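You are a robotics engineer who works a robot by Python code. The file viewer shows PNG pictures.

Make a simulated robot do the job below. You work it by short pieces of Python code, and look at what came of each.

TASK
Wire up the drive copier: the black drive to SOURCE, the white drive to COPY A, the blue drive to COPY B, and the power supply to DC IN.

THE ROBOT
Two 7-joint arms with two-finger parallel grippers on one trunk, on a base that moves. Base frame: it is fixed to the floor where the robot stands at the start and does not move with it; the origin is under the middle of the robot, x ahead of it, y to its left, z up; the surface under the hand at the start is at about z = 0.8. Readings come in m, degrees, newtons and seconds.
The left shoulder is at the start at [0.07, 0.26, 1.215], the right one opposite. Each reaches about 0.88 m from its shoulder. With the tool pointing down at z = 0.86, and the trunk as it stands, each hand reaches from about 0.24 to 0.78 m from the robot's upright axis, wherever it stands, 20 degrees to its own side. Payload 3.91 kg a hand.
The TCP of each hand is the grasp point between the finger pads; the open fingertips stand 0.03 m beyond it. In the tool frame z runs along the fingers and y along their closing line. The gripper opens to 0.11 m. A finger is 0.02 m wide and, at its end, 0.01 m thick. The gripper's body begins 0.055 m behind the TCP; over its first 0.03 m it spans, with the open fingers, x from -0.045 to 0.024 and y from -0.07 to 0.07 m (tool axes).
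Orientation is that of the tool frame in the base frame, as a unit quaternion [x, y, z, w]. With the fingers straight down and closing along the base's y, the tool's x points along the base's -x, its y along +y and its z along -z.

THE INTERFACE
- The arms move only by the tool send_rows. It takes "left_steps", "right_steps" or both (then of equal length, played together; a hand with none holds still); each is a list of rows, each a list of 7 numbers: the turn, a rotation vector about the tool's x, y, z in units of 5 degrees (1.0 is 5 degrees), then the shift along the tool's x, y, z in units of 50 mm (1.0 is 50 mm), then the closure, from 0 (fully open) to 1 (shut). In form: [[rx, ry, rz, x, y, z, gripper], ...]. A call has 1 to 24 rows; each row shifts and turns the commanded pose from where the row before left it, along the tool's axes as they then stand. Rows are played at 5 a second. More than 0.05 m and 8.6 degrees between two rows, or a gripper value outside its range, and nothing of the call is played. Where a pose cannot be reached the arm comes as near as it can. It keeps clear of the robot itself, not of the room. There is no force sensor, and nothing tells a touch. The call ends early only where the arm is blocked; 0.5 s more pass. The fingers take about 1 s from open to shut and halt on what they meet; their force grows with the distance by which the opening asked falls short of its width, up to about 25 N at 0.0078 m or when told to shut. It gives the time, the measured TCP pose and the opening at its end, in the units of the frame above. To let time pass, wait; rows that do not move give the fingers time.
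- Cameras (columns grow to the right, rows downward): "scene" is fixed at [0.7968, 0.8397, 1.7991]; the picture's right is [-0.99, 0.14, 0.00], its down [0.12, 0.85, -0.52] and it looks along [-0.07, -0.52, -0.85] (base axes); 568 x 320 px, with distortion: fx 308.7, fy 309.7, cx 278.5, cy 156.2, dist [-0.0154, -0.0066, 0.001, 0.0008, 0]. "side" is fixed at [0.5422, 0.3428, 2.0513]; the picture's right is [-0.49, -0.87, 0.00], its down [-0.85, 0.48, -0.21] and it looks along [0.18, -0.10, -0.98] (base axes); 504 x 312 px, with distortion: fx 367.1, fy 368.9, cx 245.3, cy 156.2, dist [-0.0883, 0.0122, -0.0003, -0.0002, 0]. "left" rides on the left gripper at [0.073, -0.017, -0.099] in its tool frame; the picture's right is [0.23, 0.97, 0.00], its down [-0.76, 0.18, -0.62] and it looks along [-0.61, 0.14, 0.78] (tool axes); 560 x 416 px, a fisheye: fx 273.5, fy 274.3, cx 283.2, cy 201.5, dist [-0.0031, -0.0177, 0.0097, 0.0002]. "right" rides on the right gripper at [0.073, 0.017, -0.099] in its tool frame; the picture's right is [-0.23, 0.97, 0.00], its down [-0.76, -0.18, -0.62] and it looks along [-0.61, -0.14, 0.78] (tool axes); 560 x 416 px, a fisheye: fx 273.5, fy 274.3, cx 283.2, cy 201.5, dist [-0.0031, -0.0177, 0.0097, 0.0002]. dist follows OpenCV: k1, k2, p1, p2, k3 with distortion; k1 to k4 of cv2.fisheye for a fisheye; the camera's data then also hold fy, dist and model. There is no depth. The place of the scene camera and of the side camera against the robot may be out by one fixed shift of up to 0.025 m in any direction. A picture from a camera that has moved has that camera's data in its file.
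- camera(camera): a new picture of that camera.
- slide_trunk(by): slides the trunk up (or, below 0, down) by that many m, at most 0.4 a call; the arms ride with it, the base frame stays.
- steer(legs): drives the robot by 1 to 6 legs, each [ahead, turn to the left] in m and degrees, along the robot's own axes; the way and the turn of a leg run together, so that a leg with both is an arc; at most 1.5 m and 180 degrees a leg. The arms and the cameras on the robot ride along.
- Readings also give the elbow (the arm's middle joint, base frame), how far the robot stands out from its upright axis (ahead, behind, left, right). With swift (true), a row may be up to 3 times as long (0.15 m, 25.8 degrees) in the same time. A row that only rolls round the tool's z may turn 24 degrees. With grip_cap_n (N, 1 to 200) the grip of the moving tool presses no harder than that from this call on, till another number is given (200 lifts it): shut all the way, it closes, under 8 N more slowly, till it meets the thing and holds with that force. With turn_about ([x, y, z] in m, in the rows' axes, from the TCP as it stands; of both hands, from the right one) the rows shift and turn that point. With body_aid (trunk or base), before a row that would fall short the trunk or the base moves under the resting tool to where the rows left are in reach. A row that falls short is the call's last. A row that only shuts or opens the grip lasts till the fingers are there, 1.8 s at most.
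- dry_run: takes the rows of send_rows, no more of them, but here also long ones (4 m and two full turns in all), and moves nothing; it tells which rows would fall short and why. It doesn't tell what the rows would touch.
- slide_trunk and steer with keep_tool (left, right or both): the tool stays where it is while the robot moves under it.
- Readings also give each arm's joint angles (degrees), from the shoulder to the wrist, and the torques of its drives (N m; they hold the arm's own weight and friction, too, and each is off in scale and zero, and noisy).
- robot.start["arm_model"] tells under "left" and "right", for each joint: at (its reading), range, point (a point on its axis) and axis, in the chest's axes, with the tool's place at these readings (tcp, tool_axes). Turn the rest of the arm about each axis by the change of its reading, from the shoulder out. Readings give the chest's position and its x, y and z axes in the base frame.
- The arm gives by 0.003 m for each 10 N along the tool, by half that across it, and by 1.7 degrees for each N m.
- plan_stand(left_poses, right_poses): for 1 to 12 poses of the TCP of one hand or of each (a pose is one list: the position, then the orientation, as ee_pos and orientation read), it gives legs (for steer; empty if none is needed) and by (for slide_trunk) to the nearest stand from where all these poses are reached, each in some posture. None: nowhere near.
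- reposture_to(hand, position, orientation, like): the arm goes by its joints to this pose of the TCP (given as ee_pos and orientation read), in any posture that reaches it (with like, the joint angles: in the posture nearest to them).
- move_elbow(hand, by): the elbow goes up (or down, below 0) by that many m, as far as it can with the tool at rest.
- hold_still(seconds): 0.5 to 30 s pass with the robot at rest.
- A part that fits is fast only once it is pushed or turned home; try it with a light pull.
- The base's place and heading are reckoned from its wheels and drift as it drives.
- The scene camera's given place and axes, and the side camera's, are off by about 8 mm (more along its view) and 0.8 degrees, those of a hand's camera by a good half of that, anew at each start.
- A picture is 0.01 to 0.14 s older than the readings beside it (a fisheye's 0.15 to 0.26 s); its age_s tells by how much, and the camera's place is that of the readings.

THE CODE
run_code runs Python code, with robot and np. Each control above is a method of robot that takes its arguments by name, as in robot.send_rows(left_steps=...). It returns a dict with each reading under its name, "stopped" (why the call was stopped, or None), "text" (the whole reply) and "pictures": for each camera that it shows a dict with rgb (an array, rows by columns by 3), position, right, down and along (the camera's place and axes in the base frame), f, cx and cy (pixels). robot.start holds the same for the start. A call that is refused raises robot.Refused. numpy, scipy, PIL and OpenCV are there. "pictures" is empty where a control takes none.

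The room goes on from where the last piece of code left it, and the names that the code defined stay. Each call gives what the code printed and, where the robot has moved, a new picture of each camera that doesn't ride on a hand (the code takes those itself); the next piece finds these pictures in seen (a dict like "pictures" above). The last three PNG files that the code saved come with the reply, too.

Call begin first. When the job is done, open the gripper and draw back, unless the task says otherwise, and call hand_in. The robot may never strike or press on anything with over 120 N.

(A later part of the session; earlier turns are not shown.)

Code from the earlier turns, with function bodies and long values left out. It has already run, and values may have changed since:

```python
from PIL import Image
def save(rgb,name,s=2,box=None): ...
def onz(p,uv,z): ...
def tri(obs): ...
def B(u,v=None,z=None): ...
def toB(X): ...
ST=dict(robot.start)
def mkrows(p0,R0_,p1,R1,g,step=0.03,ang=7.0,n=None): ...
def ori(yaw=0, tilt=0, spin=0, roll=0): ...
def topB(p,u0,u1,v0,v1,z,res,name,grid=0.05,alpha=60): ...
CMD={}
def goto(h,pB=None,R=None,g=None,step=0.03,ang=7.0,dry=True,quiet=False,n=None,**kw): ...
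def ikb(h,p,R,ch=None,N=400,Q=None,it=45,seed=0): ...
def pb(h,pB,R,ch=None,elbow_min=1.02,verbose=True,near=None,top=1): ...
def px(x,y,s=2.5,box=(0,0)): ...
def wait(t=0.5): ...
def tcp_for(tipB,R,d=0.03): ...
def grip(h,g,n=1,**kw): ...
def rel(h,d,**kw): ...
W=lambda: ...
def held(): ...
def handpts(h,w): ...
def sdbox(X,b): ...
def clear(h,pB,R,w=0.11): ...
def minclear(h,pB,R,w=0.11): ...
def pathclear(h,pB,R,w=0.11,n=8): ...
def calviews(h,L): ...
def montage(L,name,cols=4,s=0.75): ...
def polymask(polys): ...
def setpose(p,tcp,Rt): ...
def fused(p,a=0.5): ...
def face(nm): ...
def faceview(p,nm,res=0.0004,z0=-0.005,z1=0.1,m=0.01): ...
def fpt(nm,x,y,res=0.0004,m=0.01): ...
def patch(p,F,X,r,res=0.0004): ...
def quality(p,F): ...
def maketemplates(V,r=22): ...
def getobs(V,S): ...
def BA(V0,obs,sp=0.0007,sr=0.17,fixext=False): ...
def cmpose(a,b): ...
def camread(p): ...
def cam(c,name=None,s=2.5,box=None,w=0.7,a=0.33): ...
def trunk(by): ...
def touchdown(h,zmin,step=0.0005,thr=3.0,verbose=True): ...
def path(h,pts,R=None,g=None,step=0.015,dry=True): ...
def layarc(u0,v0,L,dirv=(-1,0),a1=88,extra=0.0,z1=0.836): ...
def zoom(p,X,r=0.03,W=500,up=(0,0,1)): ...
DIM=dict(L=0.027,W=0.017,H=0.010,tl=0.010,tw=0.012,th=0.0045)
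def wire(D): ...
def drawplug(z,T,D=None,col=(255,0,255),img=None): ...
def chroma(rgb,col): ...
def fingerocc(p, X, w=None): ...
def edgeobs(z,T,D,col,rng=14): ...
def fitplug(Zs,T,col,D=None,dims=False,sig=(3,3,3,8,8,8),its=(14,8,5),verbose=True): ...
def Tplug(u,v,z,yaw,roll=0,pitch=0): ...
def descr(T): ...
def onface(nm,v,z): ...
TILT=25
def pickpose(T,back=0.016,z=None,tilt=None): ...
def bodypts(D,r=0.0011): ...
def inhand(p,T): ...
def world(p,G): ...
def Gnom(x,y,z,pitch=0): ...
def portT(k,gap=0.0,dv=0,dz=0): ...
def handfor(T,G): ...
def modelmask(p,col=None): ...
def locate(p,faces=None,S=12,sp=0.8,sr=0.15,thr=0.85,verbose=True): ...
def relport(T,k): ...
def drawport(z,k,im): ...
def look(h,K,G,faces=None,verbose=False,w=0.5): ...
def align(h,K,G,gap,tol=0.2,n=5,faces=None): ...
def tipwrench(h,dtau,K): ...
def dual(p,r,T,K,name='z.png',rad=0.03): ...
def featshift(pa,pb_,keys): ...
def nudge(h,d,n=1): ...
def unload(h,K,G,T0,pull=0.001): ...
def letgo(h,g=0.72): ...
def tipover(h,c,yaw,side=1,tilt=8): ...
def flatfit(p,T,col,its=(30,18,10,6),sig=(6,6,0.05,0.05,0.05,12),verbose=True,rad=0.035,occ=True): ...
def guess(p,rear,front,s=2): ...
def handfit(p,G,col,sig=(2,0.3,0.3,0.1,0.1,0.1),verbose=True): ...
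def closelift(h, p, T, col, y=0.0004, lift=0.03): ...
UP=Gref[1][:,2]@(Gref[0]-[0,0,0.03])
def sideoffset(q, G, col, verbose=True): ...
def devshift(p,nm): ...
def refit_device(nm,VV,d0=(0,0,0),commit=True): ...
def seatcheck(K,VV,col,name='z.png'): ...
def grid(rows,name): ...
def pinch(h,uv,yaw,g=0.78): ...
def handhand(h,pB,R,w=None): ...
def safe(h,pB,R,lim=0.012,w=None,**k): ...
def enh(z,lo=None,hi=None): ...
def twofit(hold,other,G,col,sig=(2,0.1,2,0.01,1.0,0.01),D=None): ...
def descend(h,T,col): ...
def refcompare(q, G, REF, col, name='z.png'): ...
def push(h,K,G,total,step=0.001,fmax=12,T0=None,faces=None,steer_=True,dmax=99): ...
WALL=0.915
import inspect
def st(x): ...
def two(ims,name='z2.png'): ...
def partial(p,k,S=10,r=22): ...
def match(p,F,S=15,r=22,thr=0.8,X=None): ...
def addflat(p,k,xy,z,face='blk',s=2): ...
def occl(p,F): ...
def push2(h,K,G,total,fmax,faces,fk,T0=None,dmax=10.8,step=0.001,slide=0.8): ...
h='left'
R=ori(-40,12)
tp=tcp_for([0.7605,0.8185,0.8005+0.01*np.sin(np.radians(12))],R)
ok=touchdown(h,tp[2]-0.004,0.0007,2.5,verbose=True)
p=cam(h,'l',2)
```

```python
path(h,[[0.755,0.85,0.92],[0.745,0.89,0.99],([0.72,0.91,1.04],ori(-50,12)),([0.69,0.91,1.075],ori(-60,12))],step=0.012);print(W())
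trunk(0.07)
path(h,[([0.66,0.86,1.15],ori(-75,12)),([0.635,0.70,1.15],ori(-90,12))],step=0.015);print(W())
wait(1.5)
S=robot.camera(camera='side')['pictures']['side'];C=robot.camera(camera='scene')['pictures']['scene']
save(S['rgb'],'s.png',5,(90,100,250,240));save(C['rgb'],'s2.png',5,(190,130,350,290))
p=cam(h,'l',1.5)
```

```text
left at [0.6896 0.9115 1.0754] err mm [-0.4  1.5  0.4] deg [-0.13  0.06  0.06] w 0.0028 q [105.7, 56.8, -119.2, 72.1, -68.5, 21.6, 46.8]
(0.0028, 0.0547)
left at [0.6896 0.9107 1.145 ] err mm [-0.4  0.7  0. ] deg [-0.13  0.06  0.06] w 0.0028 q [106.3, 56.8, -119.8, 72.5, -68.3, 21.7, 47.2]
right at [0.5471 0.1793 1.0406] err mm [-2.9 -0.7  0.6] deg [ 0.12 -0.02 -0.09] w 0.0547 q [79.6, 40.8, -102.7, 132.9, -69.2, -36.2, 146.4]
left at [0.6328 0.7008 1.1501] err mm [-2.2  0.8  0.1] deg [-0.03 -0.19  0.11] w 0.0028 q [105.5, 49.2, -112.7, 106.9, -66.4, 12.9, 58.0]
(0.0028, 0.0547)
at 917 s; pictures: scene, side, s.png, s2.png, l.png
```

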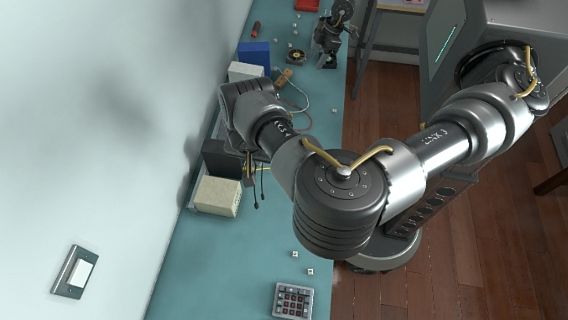

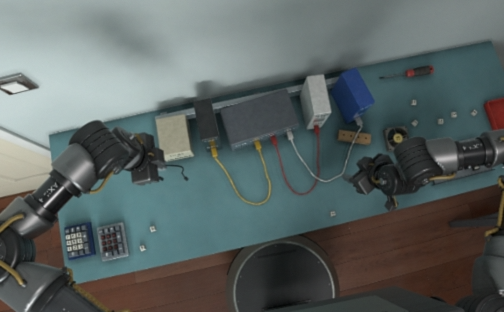

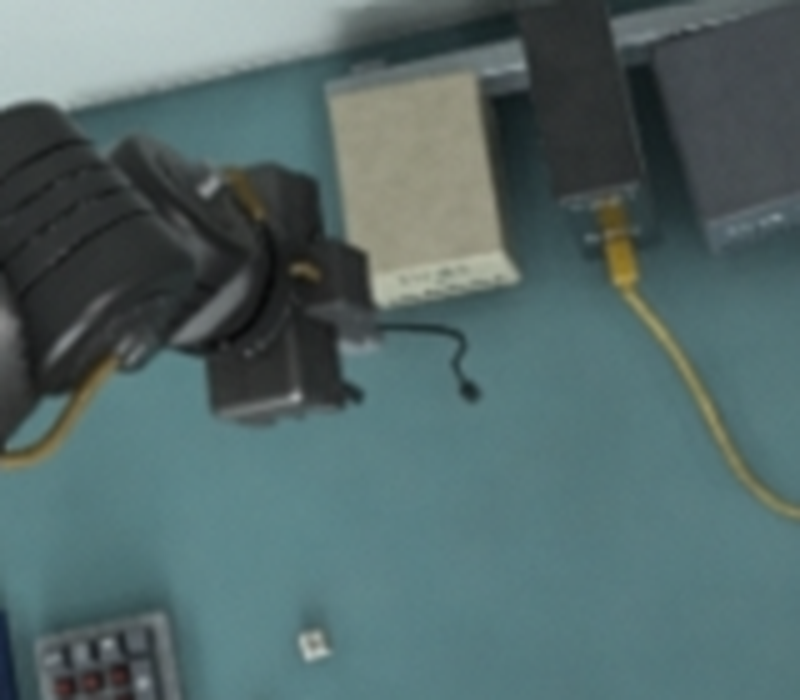

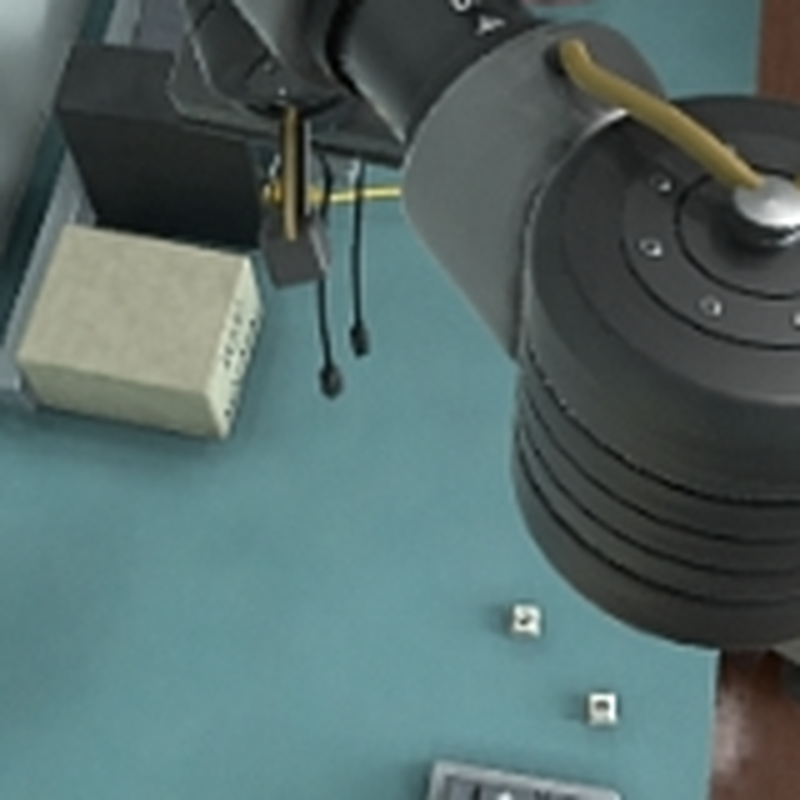

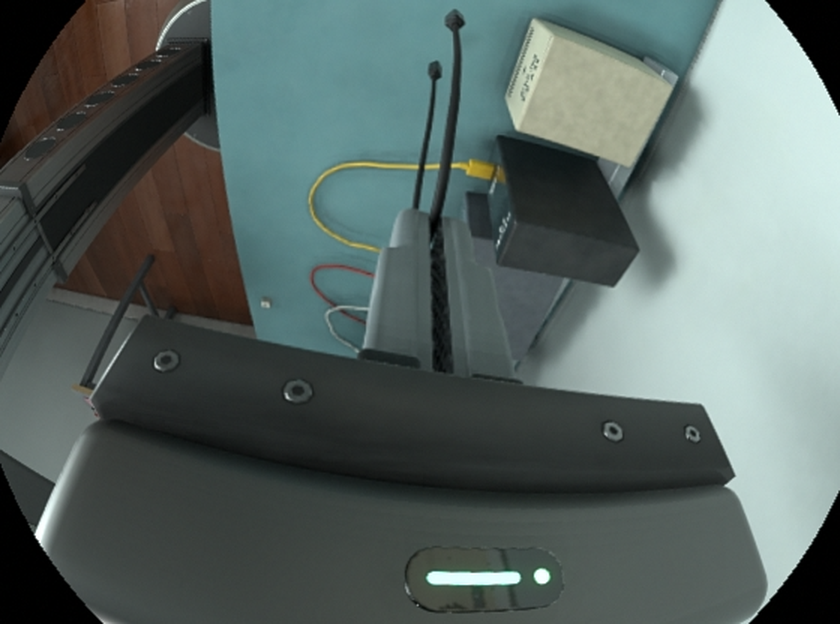

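```python
def tb(obs):
    X,r=tri(obs);print(toB(X).round(3),r);return X
tb([(S,px(472,394,5,(90,100))),(C,px(331,385,5,(190,130)))])
tb([(S,px(355,396,5,(90,100))),(C,px(361,345,5,(190,130)))])
r=cam('right','r',2)
for a in((434,68),(455,17)):
    print([toB(onz(p,px(*a,1.5),z)).round(3) for z in(0.85,0.88,0.91)])
```

```text
[0.654 0.646 0.811] [array([-0.4, -2.1]), array([2. , 0.5])]
[0.626 0.69  0.993] [array([0. , 0.7]), array([-0.7, -0.3])]
[array([0.634, 0.674, 0.85 ]), array([0.633, 0.683, 0.88 ]), array([0.631, 0.692, 0.91 ])]
[array([0.64 , 0.728, 0.85 ]), array([0.638, 0.733, 0.88 ]), array([0.636, 0.738, 0.91 ])]
at 918 s; pictures: scene, side, r.png
```

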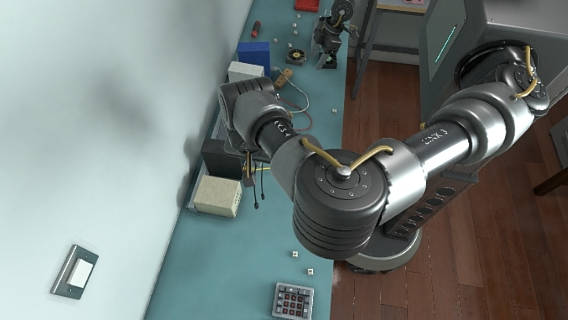

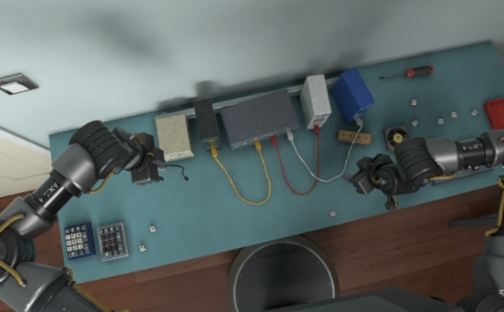

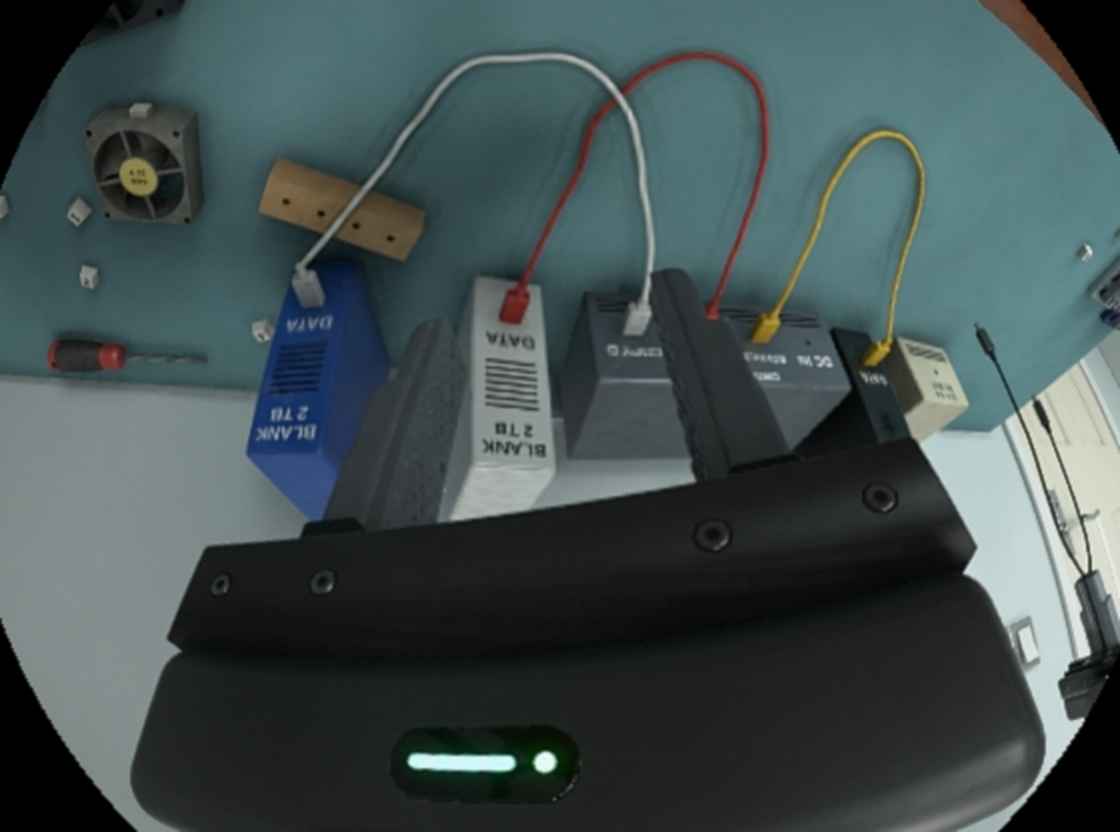

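```python
tb([(r,px(977,325,2)),(p,px(434,64,1.5))])
tb([(r,px(1033,396,2)),(p,px(455,12,1.5))])
```

```text
[0.633 0.676 0.843] [array([ 0., -0.]), array([0., 0.])]
[0.634 0.743 0.922] [array([-0.,  0.]), array([-0.1, -0.1])]
at 918 s; pictures: none, as the robot has not moved
```

```python
for hh in('left','right'):
    for nm,pos,yaw in(('long',[0.64,0.66,0.8325],0),('long',[0.64,0.66,0.8325],25),('long',[0.64,0.66,0.8325],-25),('short',[0.57,0.73,0.8325],0),('DC',[0.685,0.479,0.871],7.84),('psu',[0.685,0.695,0.871],1.26)):
        print(nm,yaw);pb(hh,pos,ori(yaw,25),top=3)
```

```text
long 0
left [0.64  0.66  0.832] 54 [ 48.  39. -92.  88. -30. -44. 113.] [0.43 0.86 1.19]
left [0.64  0.66  0.832] 51 [ 14.  28. -33.  87. -33. -58.  68.] [0.31 0.81 1.08]
left [0.64  0.66  0.832] 30 [  3.   7.  -3.  89. -13. -66.  17.] [0.25 0.69 1.03]
long 25
left [0.64  0.66  0.832] 48 [ 23.  30. -48.  86. -35. -67. 106.] [0.35 0.81 1.1 ]
left [0.64  0.66  0.832] 42 [ 10.  19. -28.  88.  -3. -72.  58.] [0.29 0.75 1.05]
left [0.64  0.66  0.832] 26 [  6.   3. -15.  86.  31. -68.   9.] [0.27 0.66 1.03]
long -25
left [0.64  0.66  0.832] 57 [ 46.  43. -90.  86. -27. -29.  85.] [0.42 0.88 1.19]
left [0.64  0.66  0.832] 42 [ 21.  35. -42.  84. -42. -40.  59.] [0.34 0.85 1.11]
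left [0.64  0.66  0.832] 34 [  7.  11.   4.  83. -48. -60.  20.] [0.28 0.72 1.04]
short 0
left [0.57  0.73  0.832] 47 [ -4.  25.  -6.  97. -36. -58.  50.] [0.2  0.8  1.06]
left [0.57  0.73  0.832] 46 [ 16.  49. -54.  98. -28. -48.  87.] [0.29 0.91 1.15]
left [0.57  0.73  0.832] 46 [  46.   52. -100.   98.  -18.  -43.  108.] [0.38 0.92 1.22]
DC 7.84
left [0.685 0.479 0.871] 36 [ 40.  13. -63.  75. -48. -66. 114.] [0.45 0.7  1.12]
left [0.685 0.479 0.871] 31 [ 25.   8. -45.  80. -14. -76.  65.] [0.38 0.68 1.07]
left [0.685 0.479 0.871] 22 [ 18.  -1. -38.  78.  28. -74.  18.] [0.34 0.62 1.05]
psu 1.26
left [0.685 0.695 0.871] 49 [ 58.  41. -98.  85. -35. -36. 120.] [0.46 0.87 1.24]
left [0.685 0.695 0.871] 42 [ 15.  20. -11.  84. -42. -64.  54.] [0.32 0.77 1.06]
left [0.685 0.695 0.871] 25 [ 10.   2.   8.  87. -12. -72.   5.] [0.3  0.66 1.03]
long 0
right [0.64  0.66  0.832] NONE
long 25
right [0.64  0.66  0.832] NONE
long -25
right [0.64  0.66  0.832] NONE
short 0
right [0.57  0.73  0.832] NONE
DC 7.84
right [0.685 0.479 0.871] 13 [ 42. -10. -67.  52. -28. -62.  86.] [0.46 0.22 1.13]
right [0.685 0.479 0.871] 9 [ 30. -14. -52.  55.   6. -67.  41.] [0.4  0.24 1.1 ]
right [0.685 0.479 0.871] 9 [  59.  -14. -101.   46.  -47.  -38.  132.] [0.51 0.25 1.21]
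psu 1.26
right [0.685 0.695 0.871] NONE
at 918 s; pictures: none, as the robot has not moved
```

```python
R=ori(-90,12)
A=[[0.675-0.262*np.sin(a),0.695,max(0.836,0.83+0.279*np.cos(a))] for a in np.radians(np.linspace(0,88.5,9))]
pts=[[0.68,0.695,1.135],[0.672,0.695,1.115]]+A[1:]
for a in pts[-3:]: print(np.round(a,3),clear(h,a,R,0.003))
path(h,pts,step=0.012);print(W())
p=cam(h,'l',1.5)
save(robot.camera(camera='side')['pictures']['side']['rgb'],'s.png',5,(110,120,270,260))
```

```text
[0.435 0.695 0.942] {'finger': (0.1104, 'table'), 'body': (0.1906, 'table'), 'cam': (0.1926, 'keypad')}
[0.419 0.695 0.891] {'finger': (0.0593, 'table'), 'body': (0.1395, 'table'), 'cam': (0.1481, 'table')}
[0.413 0.695 0.837] {'finger': (0.0059, 'table'), 'body': (0.0861, 'table'), 'cam': (0.0948, 'table')}
left at [0.4117 0.6952 0.8363] err mm [-1.3  0.2 -1. ] deg [-0.03 -0.19  0.11] w 0.0028 q [55.6, 53.7, -120.4, 110.3, -27.3, -27.5, 38.7]
(0.0028, 0.0547)
at 929 s; pictures: scene, side, l.png, s.png
```

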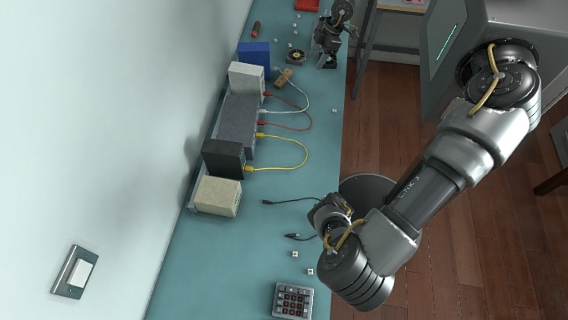

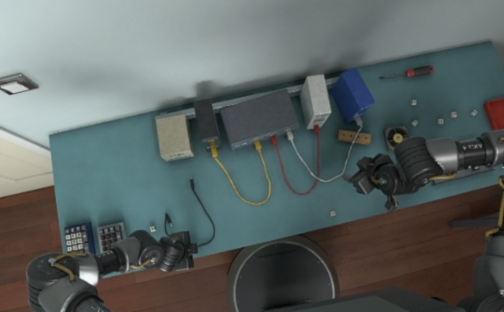

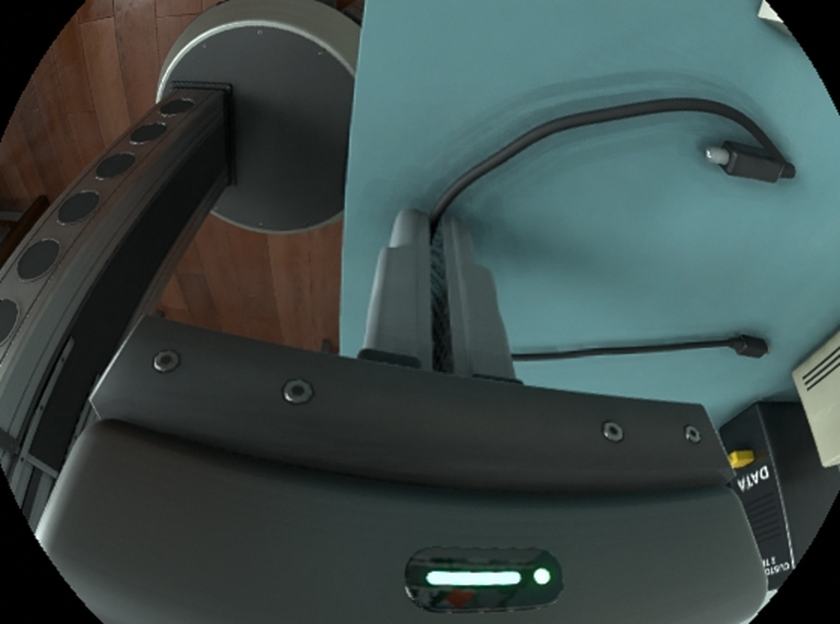

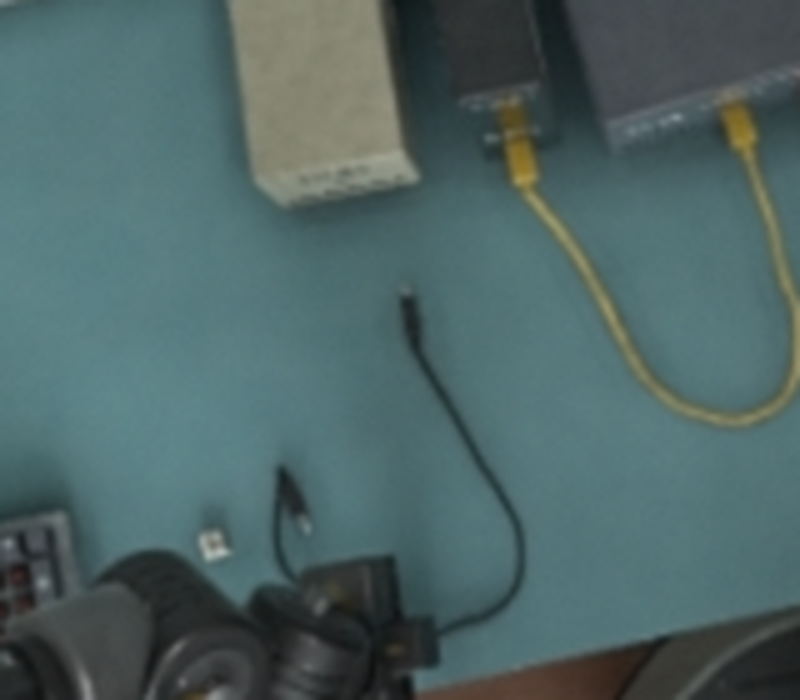

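```python
rel(h,[0.004,0,-0.003],step=0.008,quiet=True)
goto(h,g=0.82,n=3,quiet=True)
rel(h,[0,0,0.07],step=0.015,quiet=True)
safe(h,[0.53,0.70,0.92],ori(-80,20),g=0.3)
safe(h,[0.635,0.69,0.865],ori(-70,20),g=0.3)
pa=cam(h,'l',2)
safe(h,[0.62,0.66,0.865],ori(-10,25),g=0.3)
pb_=cam(h,'l2',2)
```

```text
left at [0.5289 0.6989 0.9198] err mm [-1.1 -1.1 -0.2] deg [-0.22 -0.06  0.02] w 0.0767 q [69.3, 56.9, -114.1, 107.4, -35.7, -10.1, 50.3]
left at [0.6345 0.69   0.8652] err mm [-0.5  0.   0.2] deg [-0.21 -0.26 -0.24] w 0.0767 q [65.3, 43.4, -111.2, 81.5, -32.7, -0.8, 54.6]
left at [0.6199 0.66   0.8648] err mm [-0.1 -0.  -0.2] deg [0.18 0.08 0.1 ] w 0.0767 q [52.8, 44.1, -98.5, 96.8, -29.3, -41.4, 109.3]
at 938 s; pictures: scene, side, l.png, l2.png
```

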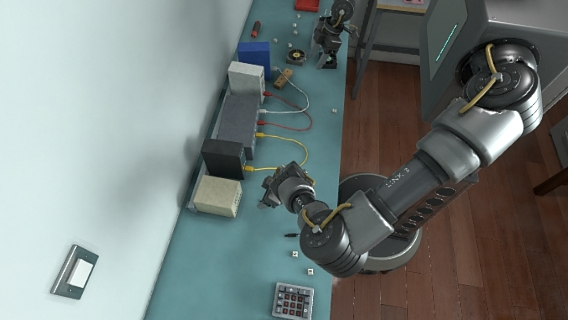

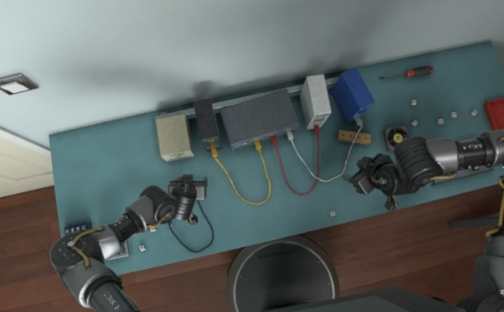

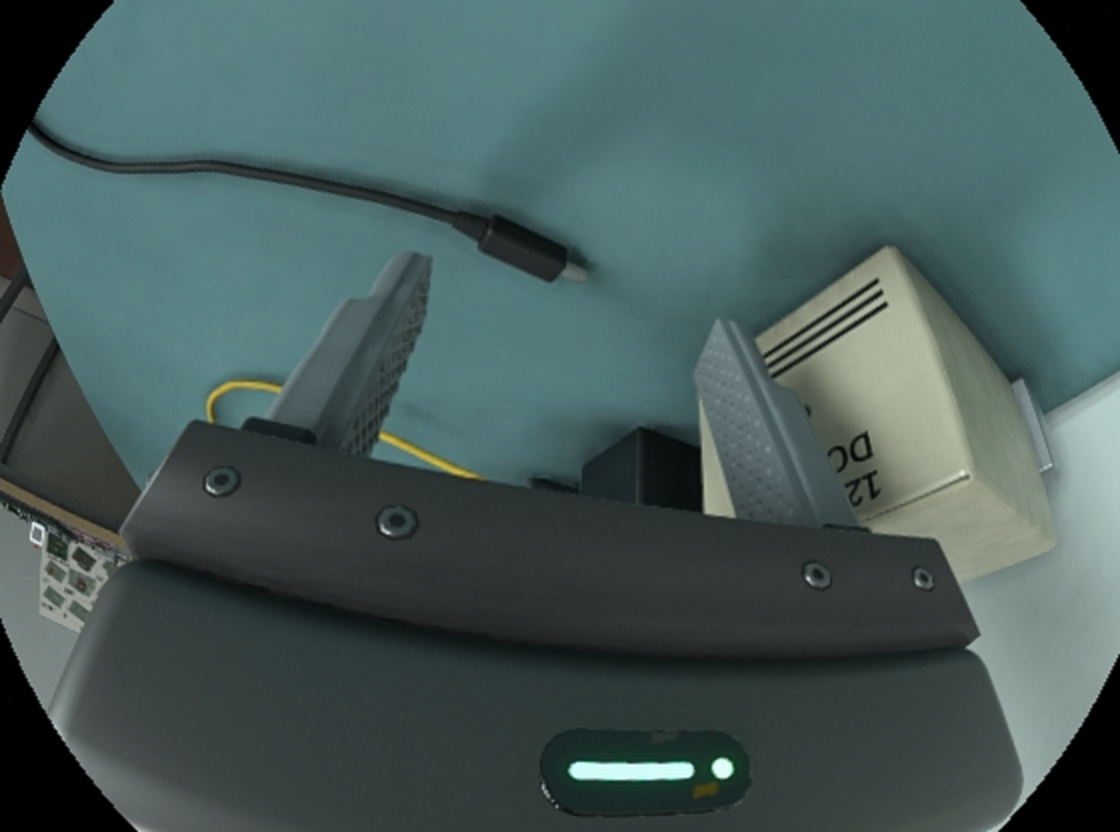

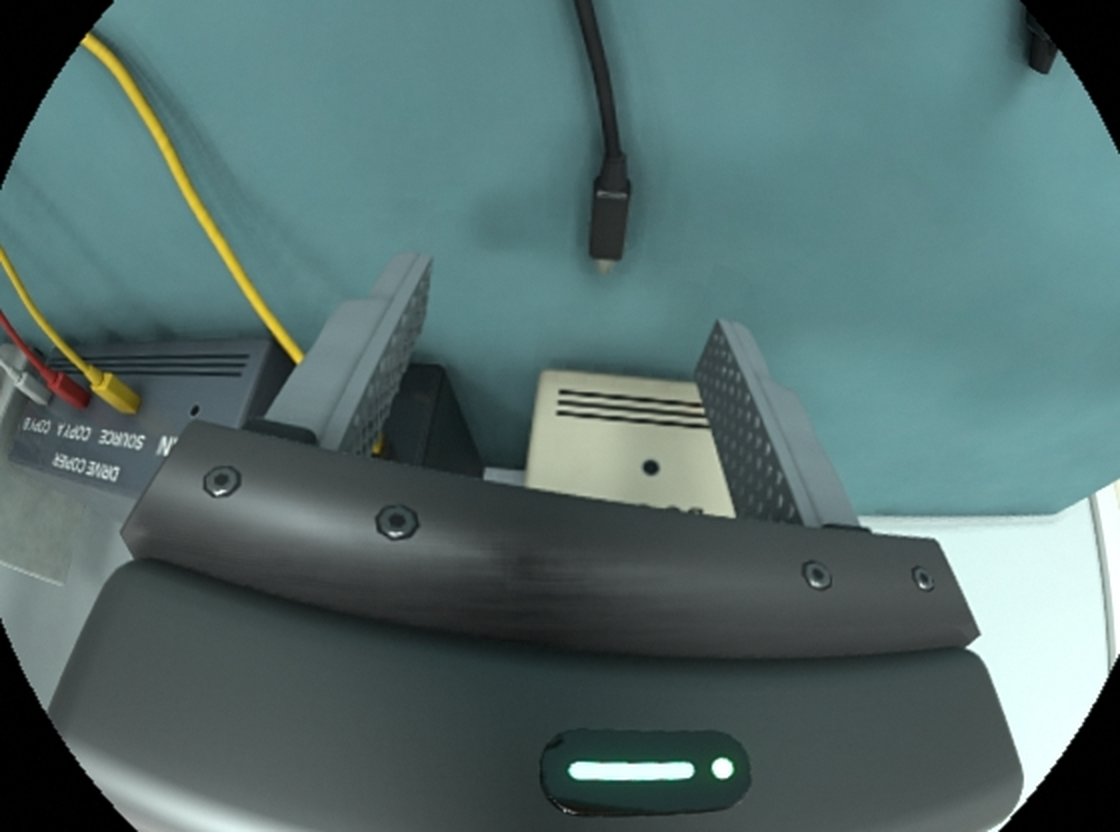

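```python
print(UP,TILT)
DUSB=dict(DIM)
DB=dict(L=0.025,W=0.0100,H=0.0100,tl=0.009,tw=0.0055,th=0.0055)
Tg=guess(pb_,(612,195),(606,260));print(descr(Tg))
Tg=Tplug(*toB(Tg[0])[:2],0.805,np.degrees(np.arctan2(*toB(Tg[1][:,0])[[1,0]])))
Zs=[zoom(x,Tg[0]-0.012*Tg[1][:,0],0.03,700) for x in(pa,pb_)]
T1,D1=fitplug(Zs,Tg,'black',D=DB,dims=True,sig=(5,5,1,0.05,0.05,10),its=(30,18,10,6));print(descr(T1),D1)
Image.fromarray(np.vstack([np.hstack([enh(z)['rgb'] for z in Zs]),np.hstack([np.array(drawplug(enh(z),T1,D1)) for z in Zs])])).save('z.png')
```

```text
2.5166990316962908e-05 25
pos [0.638  0.6669 0.8052] yaw 1.87 pitch(down+) 0.00 roll 0.00
fit dx [ 1.84 -0.47 -1.78  0.    0.   -0.42  2.49  0.4  -0.04] n [72, 58] rms mm 0.13 sd [0.1  0.07 0.07 0.05 0.05 0.22]
pos [0.6399 0.6665 0.8032] yaw 1.45 pitch(down+) 0.00 roll 0.00 {'L': np.float64(0.027491326102747283), 'W': np.float64(0.01039501335394042), 'H': np.float64(0.009957609830828258), 'tl': 0.009, 'tw': 0.0055, 'th': 0.0055}
at 938 s; pictures: z.png
```

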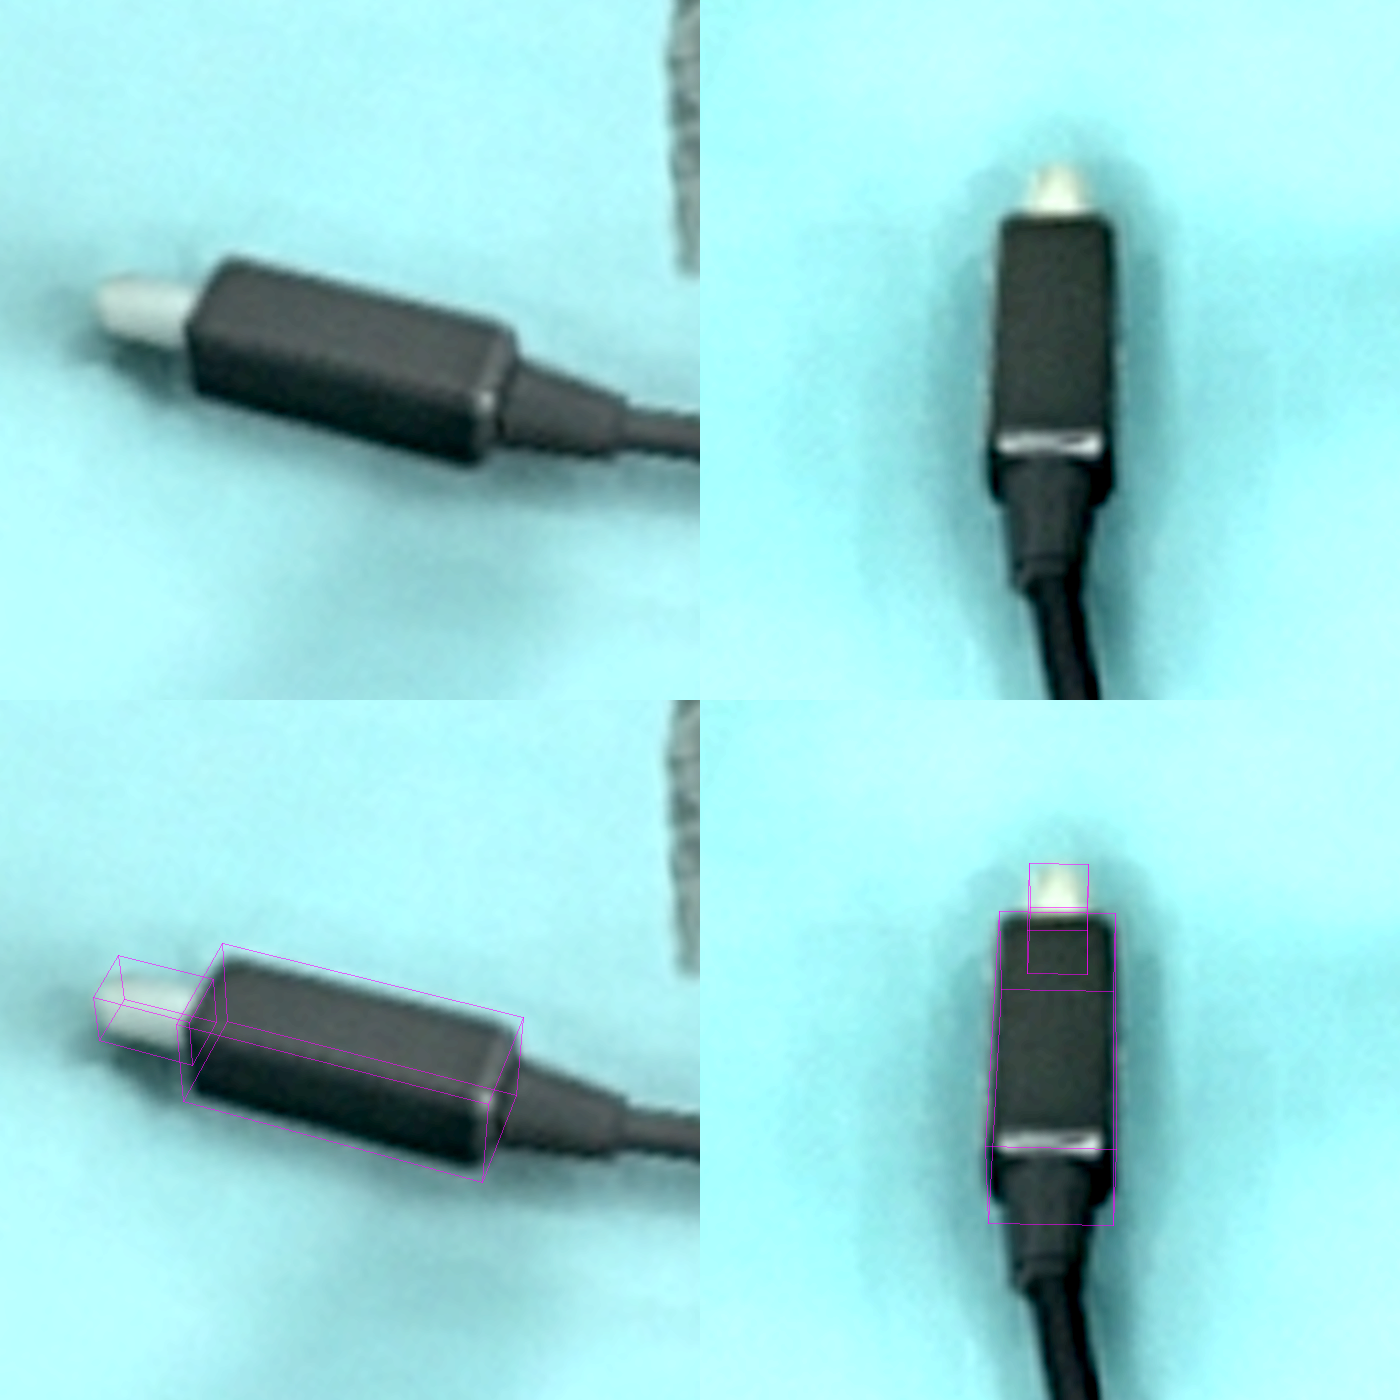

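```python
DIM.update(dict(L=0.0272,W=0.0102,H=0.0102,tl=0.0092,tw=0.0055,th=0.0055))
T1,z=flatfit(pb_,T1,'black');print(descr(T1))
p,T,z=descend(h,T1,'black')
Image.fromarray(np.array(drawplug(enh(z),T))).save('z.png');save(p['rgb'],'l.png',2)
```

```text
fit dx [-1.28 -0.08  0.    0.    0.   -0.14  0.    0.    0.  ] n [67] rms mm 0.13 sd [0.13 0.08 0.05 0.05 0.05 0.26]
pos [0.6386 0.6664 0.8052] yaw 1.31 pitch(down+) 0.00 roll 0.00
fit dx [-0.46  0.17 -0.01  0.01 -0.    0.02  0.    0.    0.  ] n [60] rms mm 0.19 sd [0.15 0.09 0.05 0.05 0.05 0.3 ]
pos [0.6381 0.6666 0.8052] yaw 1.34 pitch(down+) -0.00 roll 0.01
cmd-meas [ 0.0011 -0.0004 -0.0002]
touch True 0.8339545728180277 0.835
fit dx [-0.52  0.79 -0.01  0.   -0.    0.43  0.    0.    0.  ] n [33] rms mm 0.13 sd [0.36 0.09 0.05 0.05 0.05 0.34]
pos [0.6376 0.6674 0.8052] yaw 1.77 pitch(down+) -0.00 roll 0.00
at 943 s; pictures: scene, side, z.png, l.png
```

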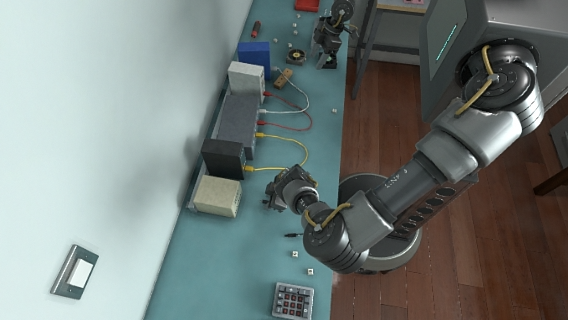

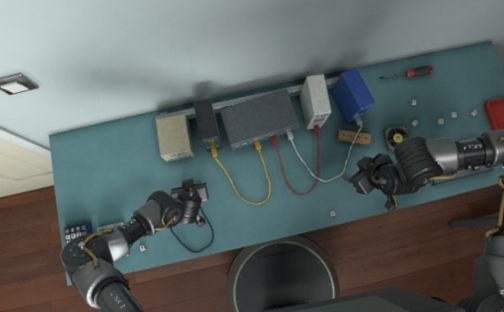

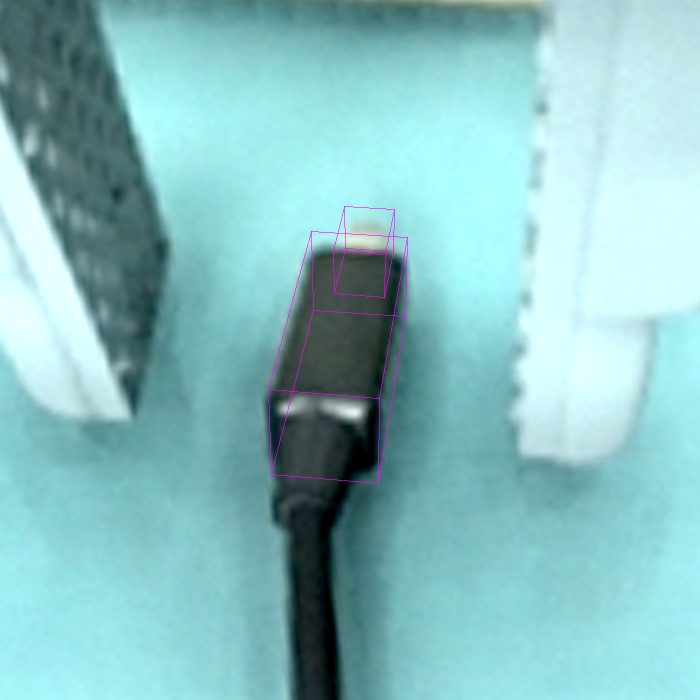

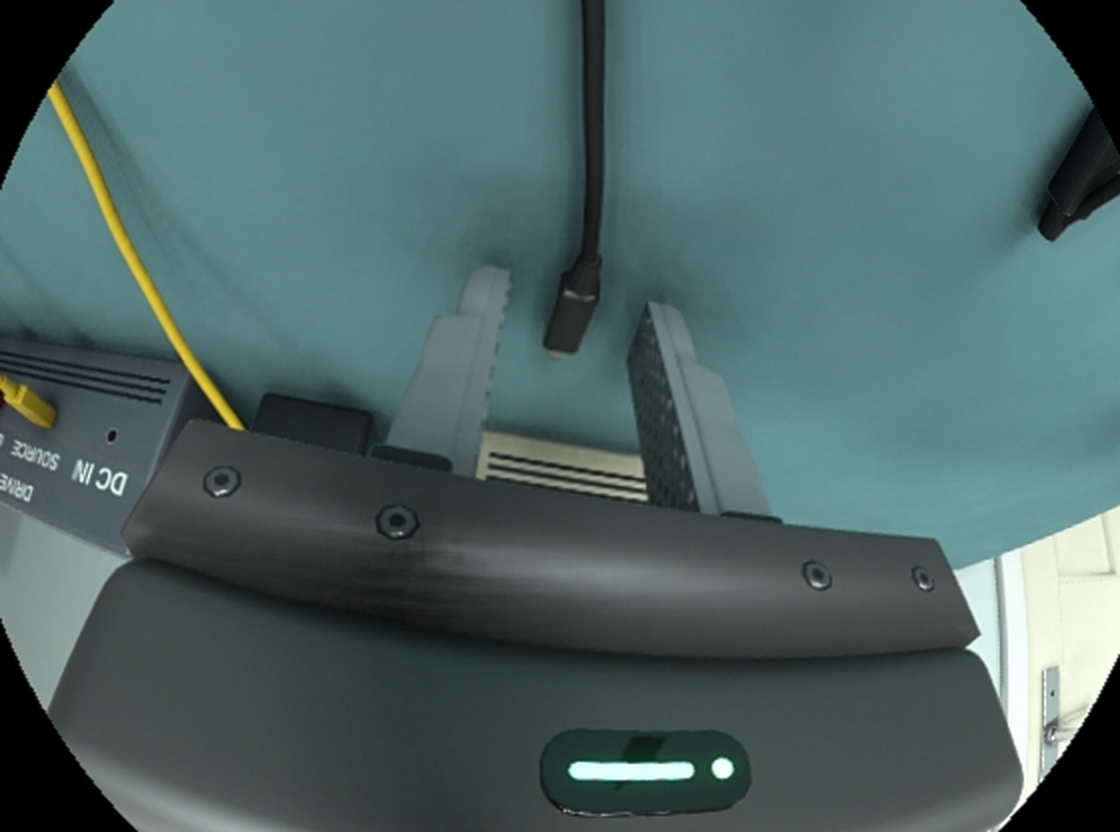

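```python
goto(h,toB(CMD[h][0])*[1,1,0]+[0,0,0.8335],quiet=True)
ok=touchdown(h,0.8275,0.0007,3.2,verbose=True);print(ok)
rel(h,[0,0,0.0012],quiet=True)
p=cam(h,a=0);T,z=flatfit(p,T,'black',its=(20,12,6),sig=(3,2,0.05,0.05,0.05,3));print(descr(T),toB(p['tcp']))
Image.fromarray(np.array(drawplug(enh(z),T))).save('z.png')
```

```text
0.8321 0.8326 [-0.9 -0.2  1.2]
0.8314 0.8318 [-0.1  0.2  0.2]
0.8307 0.8318 [-0.8  0.5  0.9]
0.8300 0.8318 [ 2.4 -0.2 -4.3]
True
fit dx [ 1.21 -0.03 -0.01  0.   -0.   -0.68  0.    0.    0.  ] n [47] rms mm 0.15 sd [0.19 0.09 0.05 0.05 0.05 0.28]
pos [0.6388 0.6674 0.8052] yaw 1.08 pitch(down+) -0.00 roll 0.00 [0.6102 0.6668 0.8316]
at 947 s; pictures: scene, side, z.png
```

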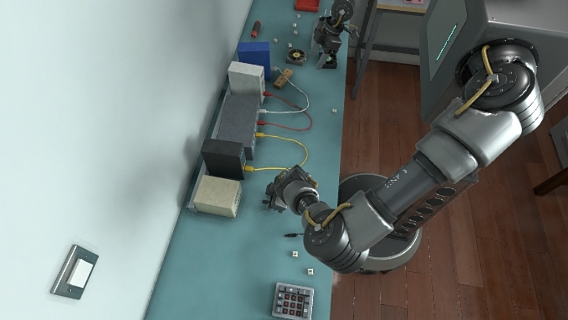

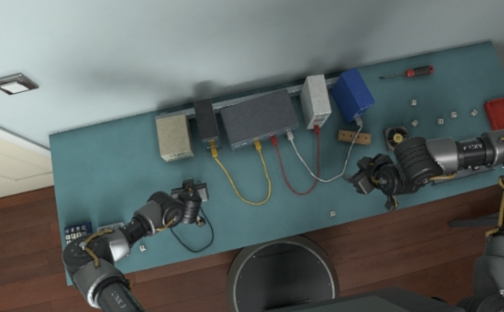

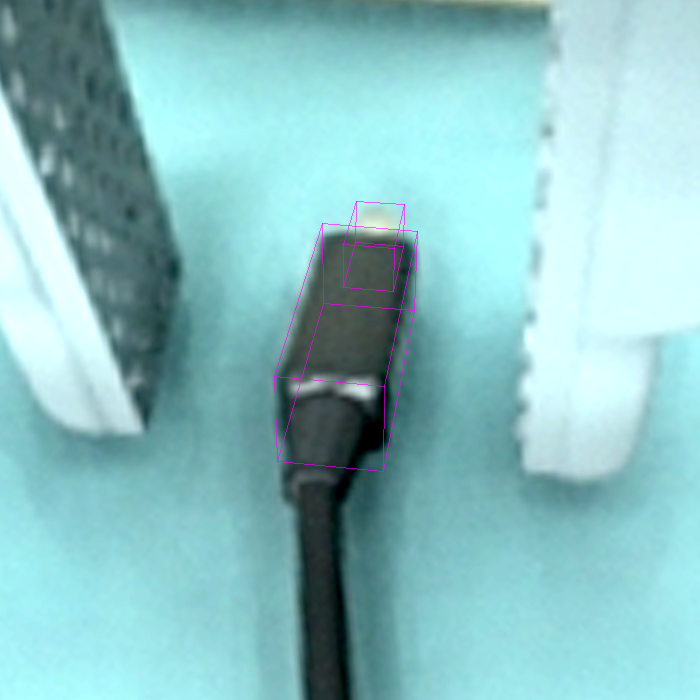

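```python
G,q,z,d=closelift(h,p,T,'black',y=0.0004)
Image.fromarray(np.array(drawplug(enh(z),world(q,G)))).save('z0.png')
K='copier_DC'
pt,Rt=handfor(portT(K,DIM['tl']+0.008),G);print(pt,clear(h,pt,Rt,0.010))
ph,_=handfor(portT(K,-0.001),G);print(clear(h,ph,Rt,0.010))
p0,R0_=CMD[h]
print(robot.dry_run(left_steps=mkrows(p0,R0_,B(pt),Rt,1.0,n=16)+mkrows(B(pt),Rt,B(ph)+Rt@[0,0,0],Rt,1.0,n=4))['text'])
```

```text
(0.0101, 0.0547)
fit dx [ 1.42 -0.   -0.05 -0.    0.01  0.    0.    0.    0.  ] n [3] rms mm 0.09 sd [0.56 0.3  0.3  0.1  0.1  0.1 ]
G [-0.0145  0.0004  0.0367] fw 0.01596151251817125 handfit [ 1.42 -0.   -0.05] (0.0101, 0.0547)
[0.6712 0.4764 0.8714] {'finger': (0.0241, 'copier'), 'body': (0.0471, 'black'), 'cam': (0.1016, 'table')}
{'finger': (0.0059, 'copier'), 'body': (0.0289, 'black'), 'cam': (0.1016, 'table')}
every row is in reach
at 951 s; pictures: scene, side, z0.png
```

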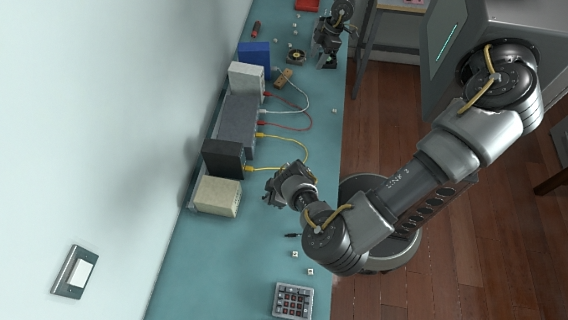

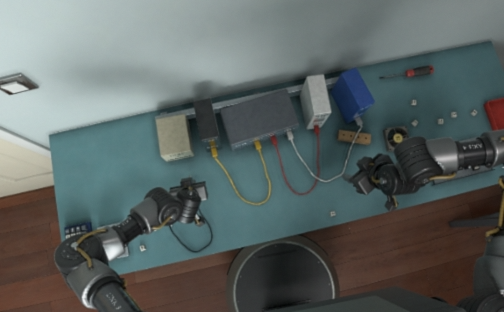

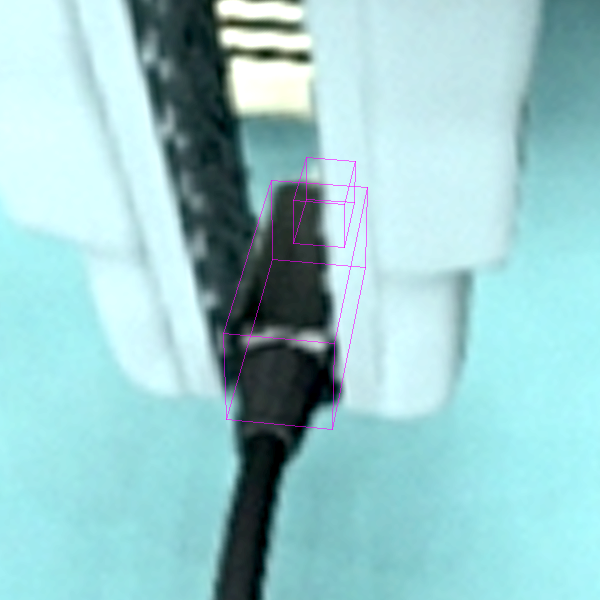

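```python
DIM.update(dict(W=0.0108,H=0.0108))
G=(G[0]+G[1]@np.array([0.0005,0,0.00035]),G[1])
pt,Rt=handfor(portT(K,DIM['tl']+0.010),G)
path(h,[([0.615,0.64,0.895],ori(2,25)),([0.635,0.52,0.90],ori(6,25)),(pt+[-0.012,0,0.008],Rt),(pt,Rt)],step=0.015);print(W())
for tgt,R in (([0.675,0.37,0.885],ori(85,30)),([0.67,0.36,0.89],ori(80,35)),([0.67,0.385,0.885],ori(80,30))):
    print(handhand('right',tgt,R,0.1),clear('right',tgt,R,0.1));pb('right',tgt,R)
p,T,e,a=look(h,K,G,None,verbose=True);print(e,a)
save(p['rgb'],'l.png',2)
```

```text
left at [0.6689 0.4788 0.8703] err mm [ 0.2  2.7 -0.7] deg [0.16 0.   0.1 ] w 0.01 q [53.7, 12.8, -89.3, 76.8, -55.8, -54.2, 144.2]
(0.01, 0.0547)
0.013743121369911643 {'finger': (-0.0136, 'copier'), 'body': (0.0148, 'white'), 'cam': (0.0738, 'white')}
right [0.675 0.37  0.885] 36 [ 58.  13. -91.  64. -45.  -4.  46.] [0.52 0.07 1.21]
0.02095938020399084 {'finger': (-0.0065, 'copier'), 'body': (0.0249, 'white'), 'cam': (0.0869, 'white')}
right [0.67 0.36 0.89] 41 [ 57.  18. -91.  71. -38.  -5.  50.] [0.51 0.04 1.2 ]
0.0038566512700604033 {'finger': (-0.0097, 'copier'), 'body': (0.0296, 'copier'), 'cam': (0.0859, 'copier')}
right [0.67  0.385 0.885] 35 [ 58.  12. -91.  67. -43.  -8.  53.] [0.52 0.08 1.2 ]
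locate left ['psu_P', 'psu_c', 'psu_f', 'copier_d', 'copier_g', 'copier_h'] corr [-0.44 -0.03  0.98  0.01 -0.05 -0.18] rms px 0.04 sd [0.13 0.15 0.16]
[-10.4074   1.0998   0.8103] [-0.1526 -0.0351 -0.0215]
at 955 s; pictures: scene, side, l.png
```

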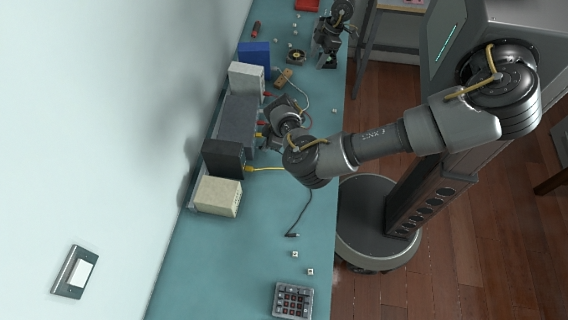

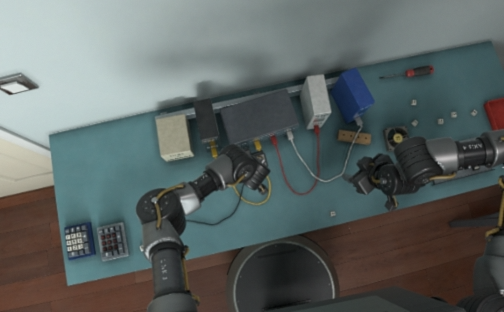

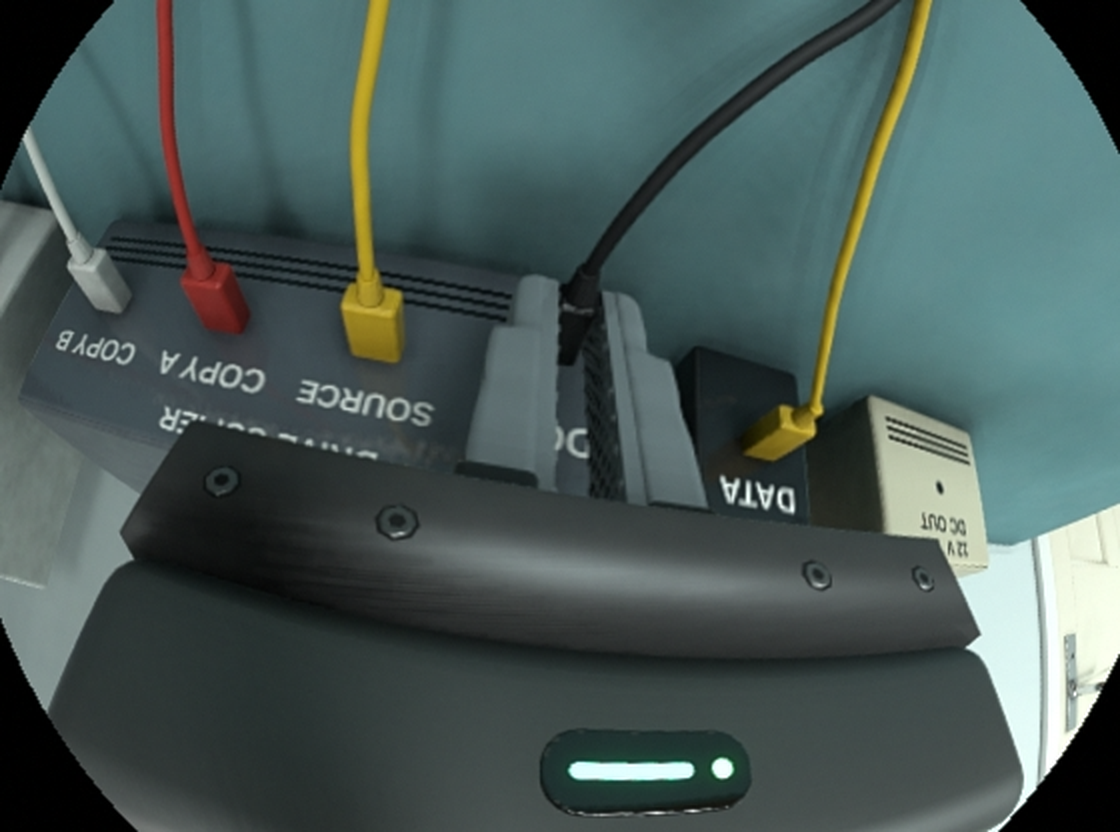

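```python
p,T,e=align(h,K,G,0.002,tol=0.3)
p,T,e,a=look(h,K,G,['copier'],verbose=True);print(e,a)
p,T,e,T0=push(h,K,G,0.010,fmax=8,faces=['copier','psu'],dmax=10.5)
save(p['rgb'],'l.png',2)
```

```text
align [-10.3    1.18   0.76] [-0.14 -0.03 -0.03]
align [-1.87 -0.13  0.28] [-0.   -0.04  0.04]
locate left ['copier_d', 'copier_e', 'copier_f', 'copier_g', 'copier_h'] corr [-0.48  1.03  0.46  0.01 -0.01 -0.08] rms px 0.03 sd [0.51 0.12 0.26]
[-1.9287 -0.0201  0.3148] [-0.0516 -0.0244  0.0171]
s 1.0 tip [-1.33  0.07  0.33] ang [-0.1   0.05 -0.01] F [1.  0.1 0.2] 0.01 lag 0.6
s 2.0 tip [-0.7   0.11  0.34] ang [-0.14  0.05 -0.04] F [0.9 1.2 1.8] 0.01 lag 1.0
s 3.0 tip [-0.11  0.04  0.31] ang [-0.   -0.02  0.06] F [ 1.7 -0.3  1.8] 0.01 lag 1.4
s 4.0 tip [0.27 0.05 0.26] ang [-0.08 -0.06  0.01] F [1.5 0.1 1.2] 0.01 lag 2.1
s 5.0 tip [0.8  0.05 0.3 ] ang [0.01 0.01 0.1 ] F [ 3.4 -1.3 -0.3] 0.01 lag 2.5
s 6.0 tip [0.83 0.05 0.3 ] ang [0.01 0.03 0.1 ] F [ 4.6 -1.6 -1. ] 0.01 lag 3.5
s 7.0 tip [1.83 0.02 0.27] ang [0.   0.01 0.08] F [ 3.8 -1.2  0.5] 0.01 lag 3.5
s 8.0 tip [2.12 0.03 0.28] ang [-0.02  0.1   0.08] F [ 5.3 -1.5 -0.9] 0.01 lag 4.1
s 9.0 tip [2.72 0.01 0.26] ang [-0.04  0.14  0.08] F [ 6.6 -1.9 -0.6] 0.01 lag 4.5
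s 10.0 tip [2.87 0.   0.26] ang [-0.05  0.19  0.09] F [ 7.7 -2.  -1.4] 0.01 lag 5.3
at 967 s; pictures: scene, side, l.png
```

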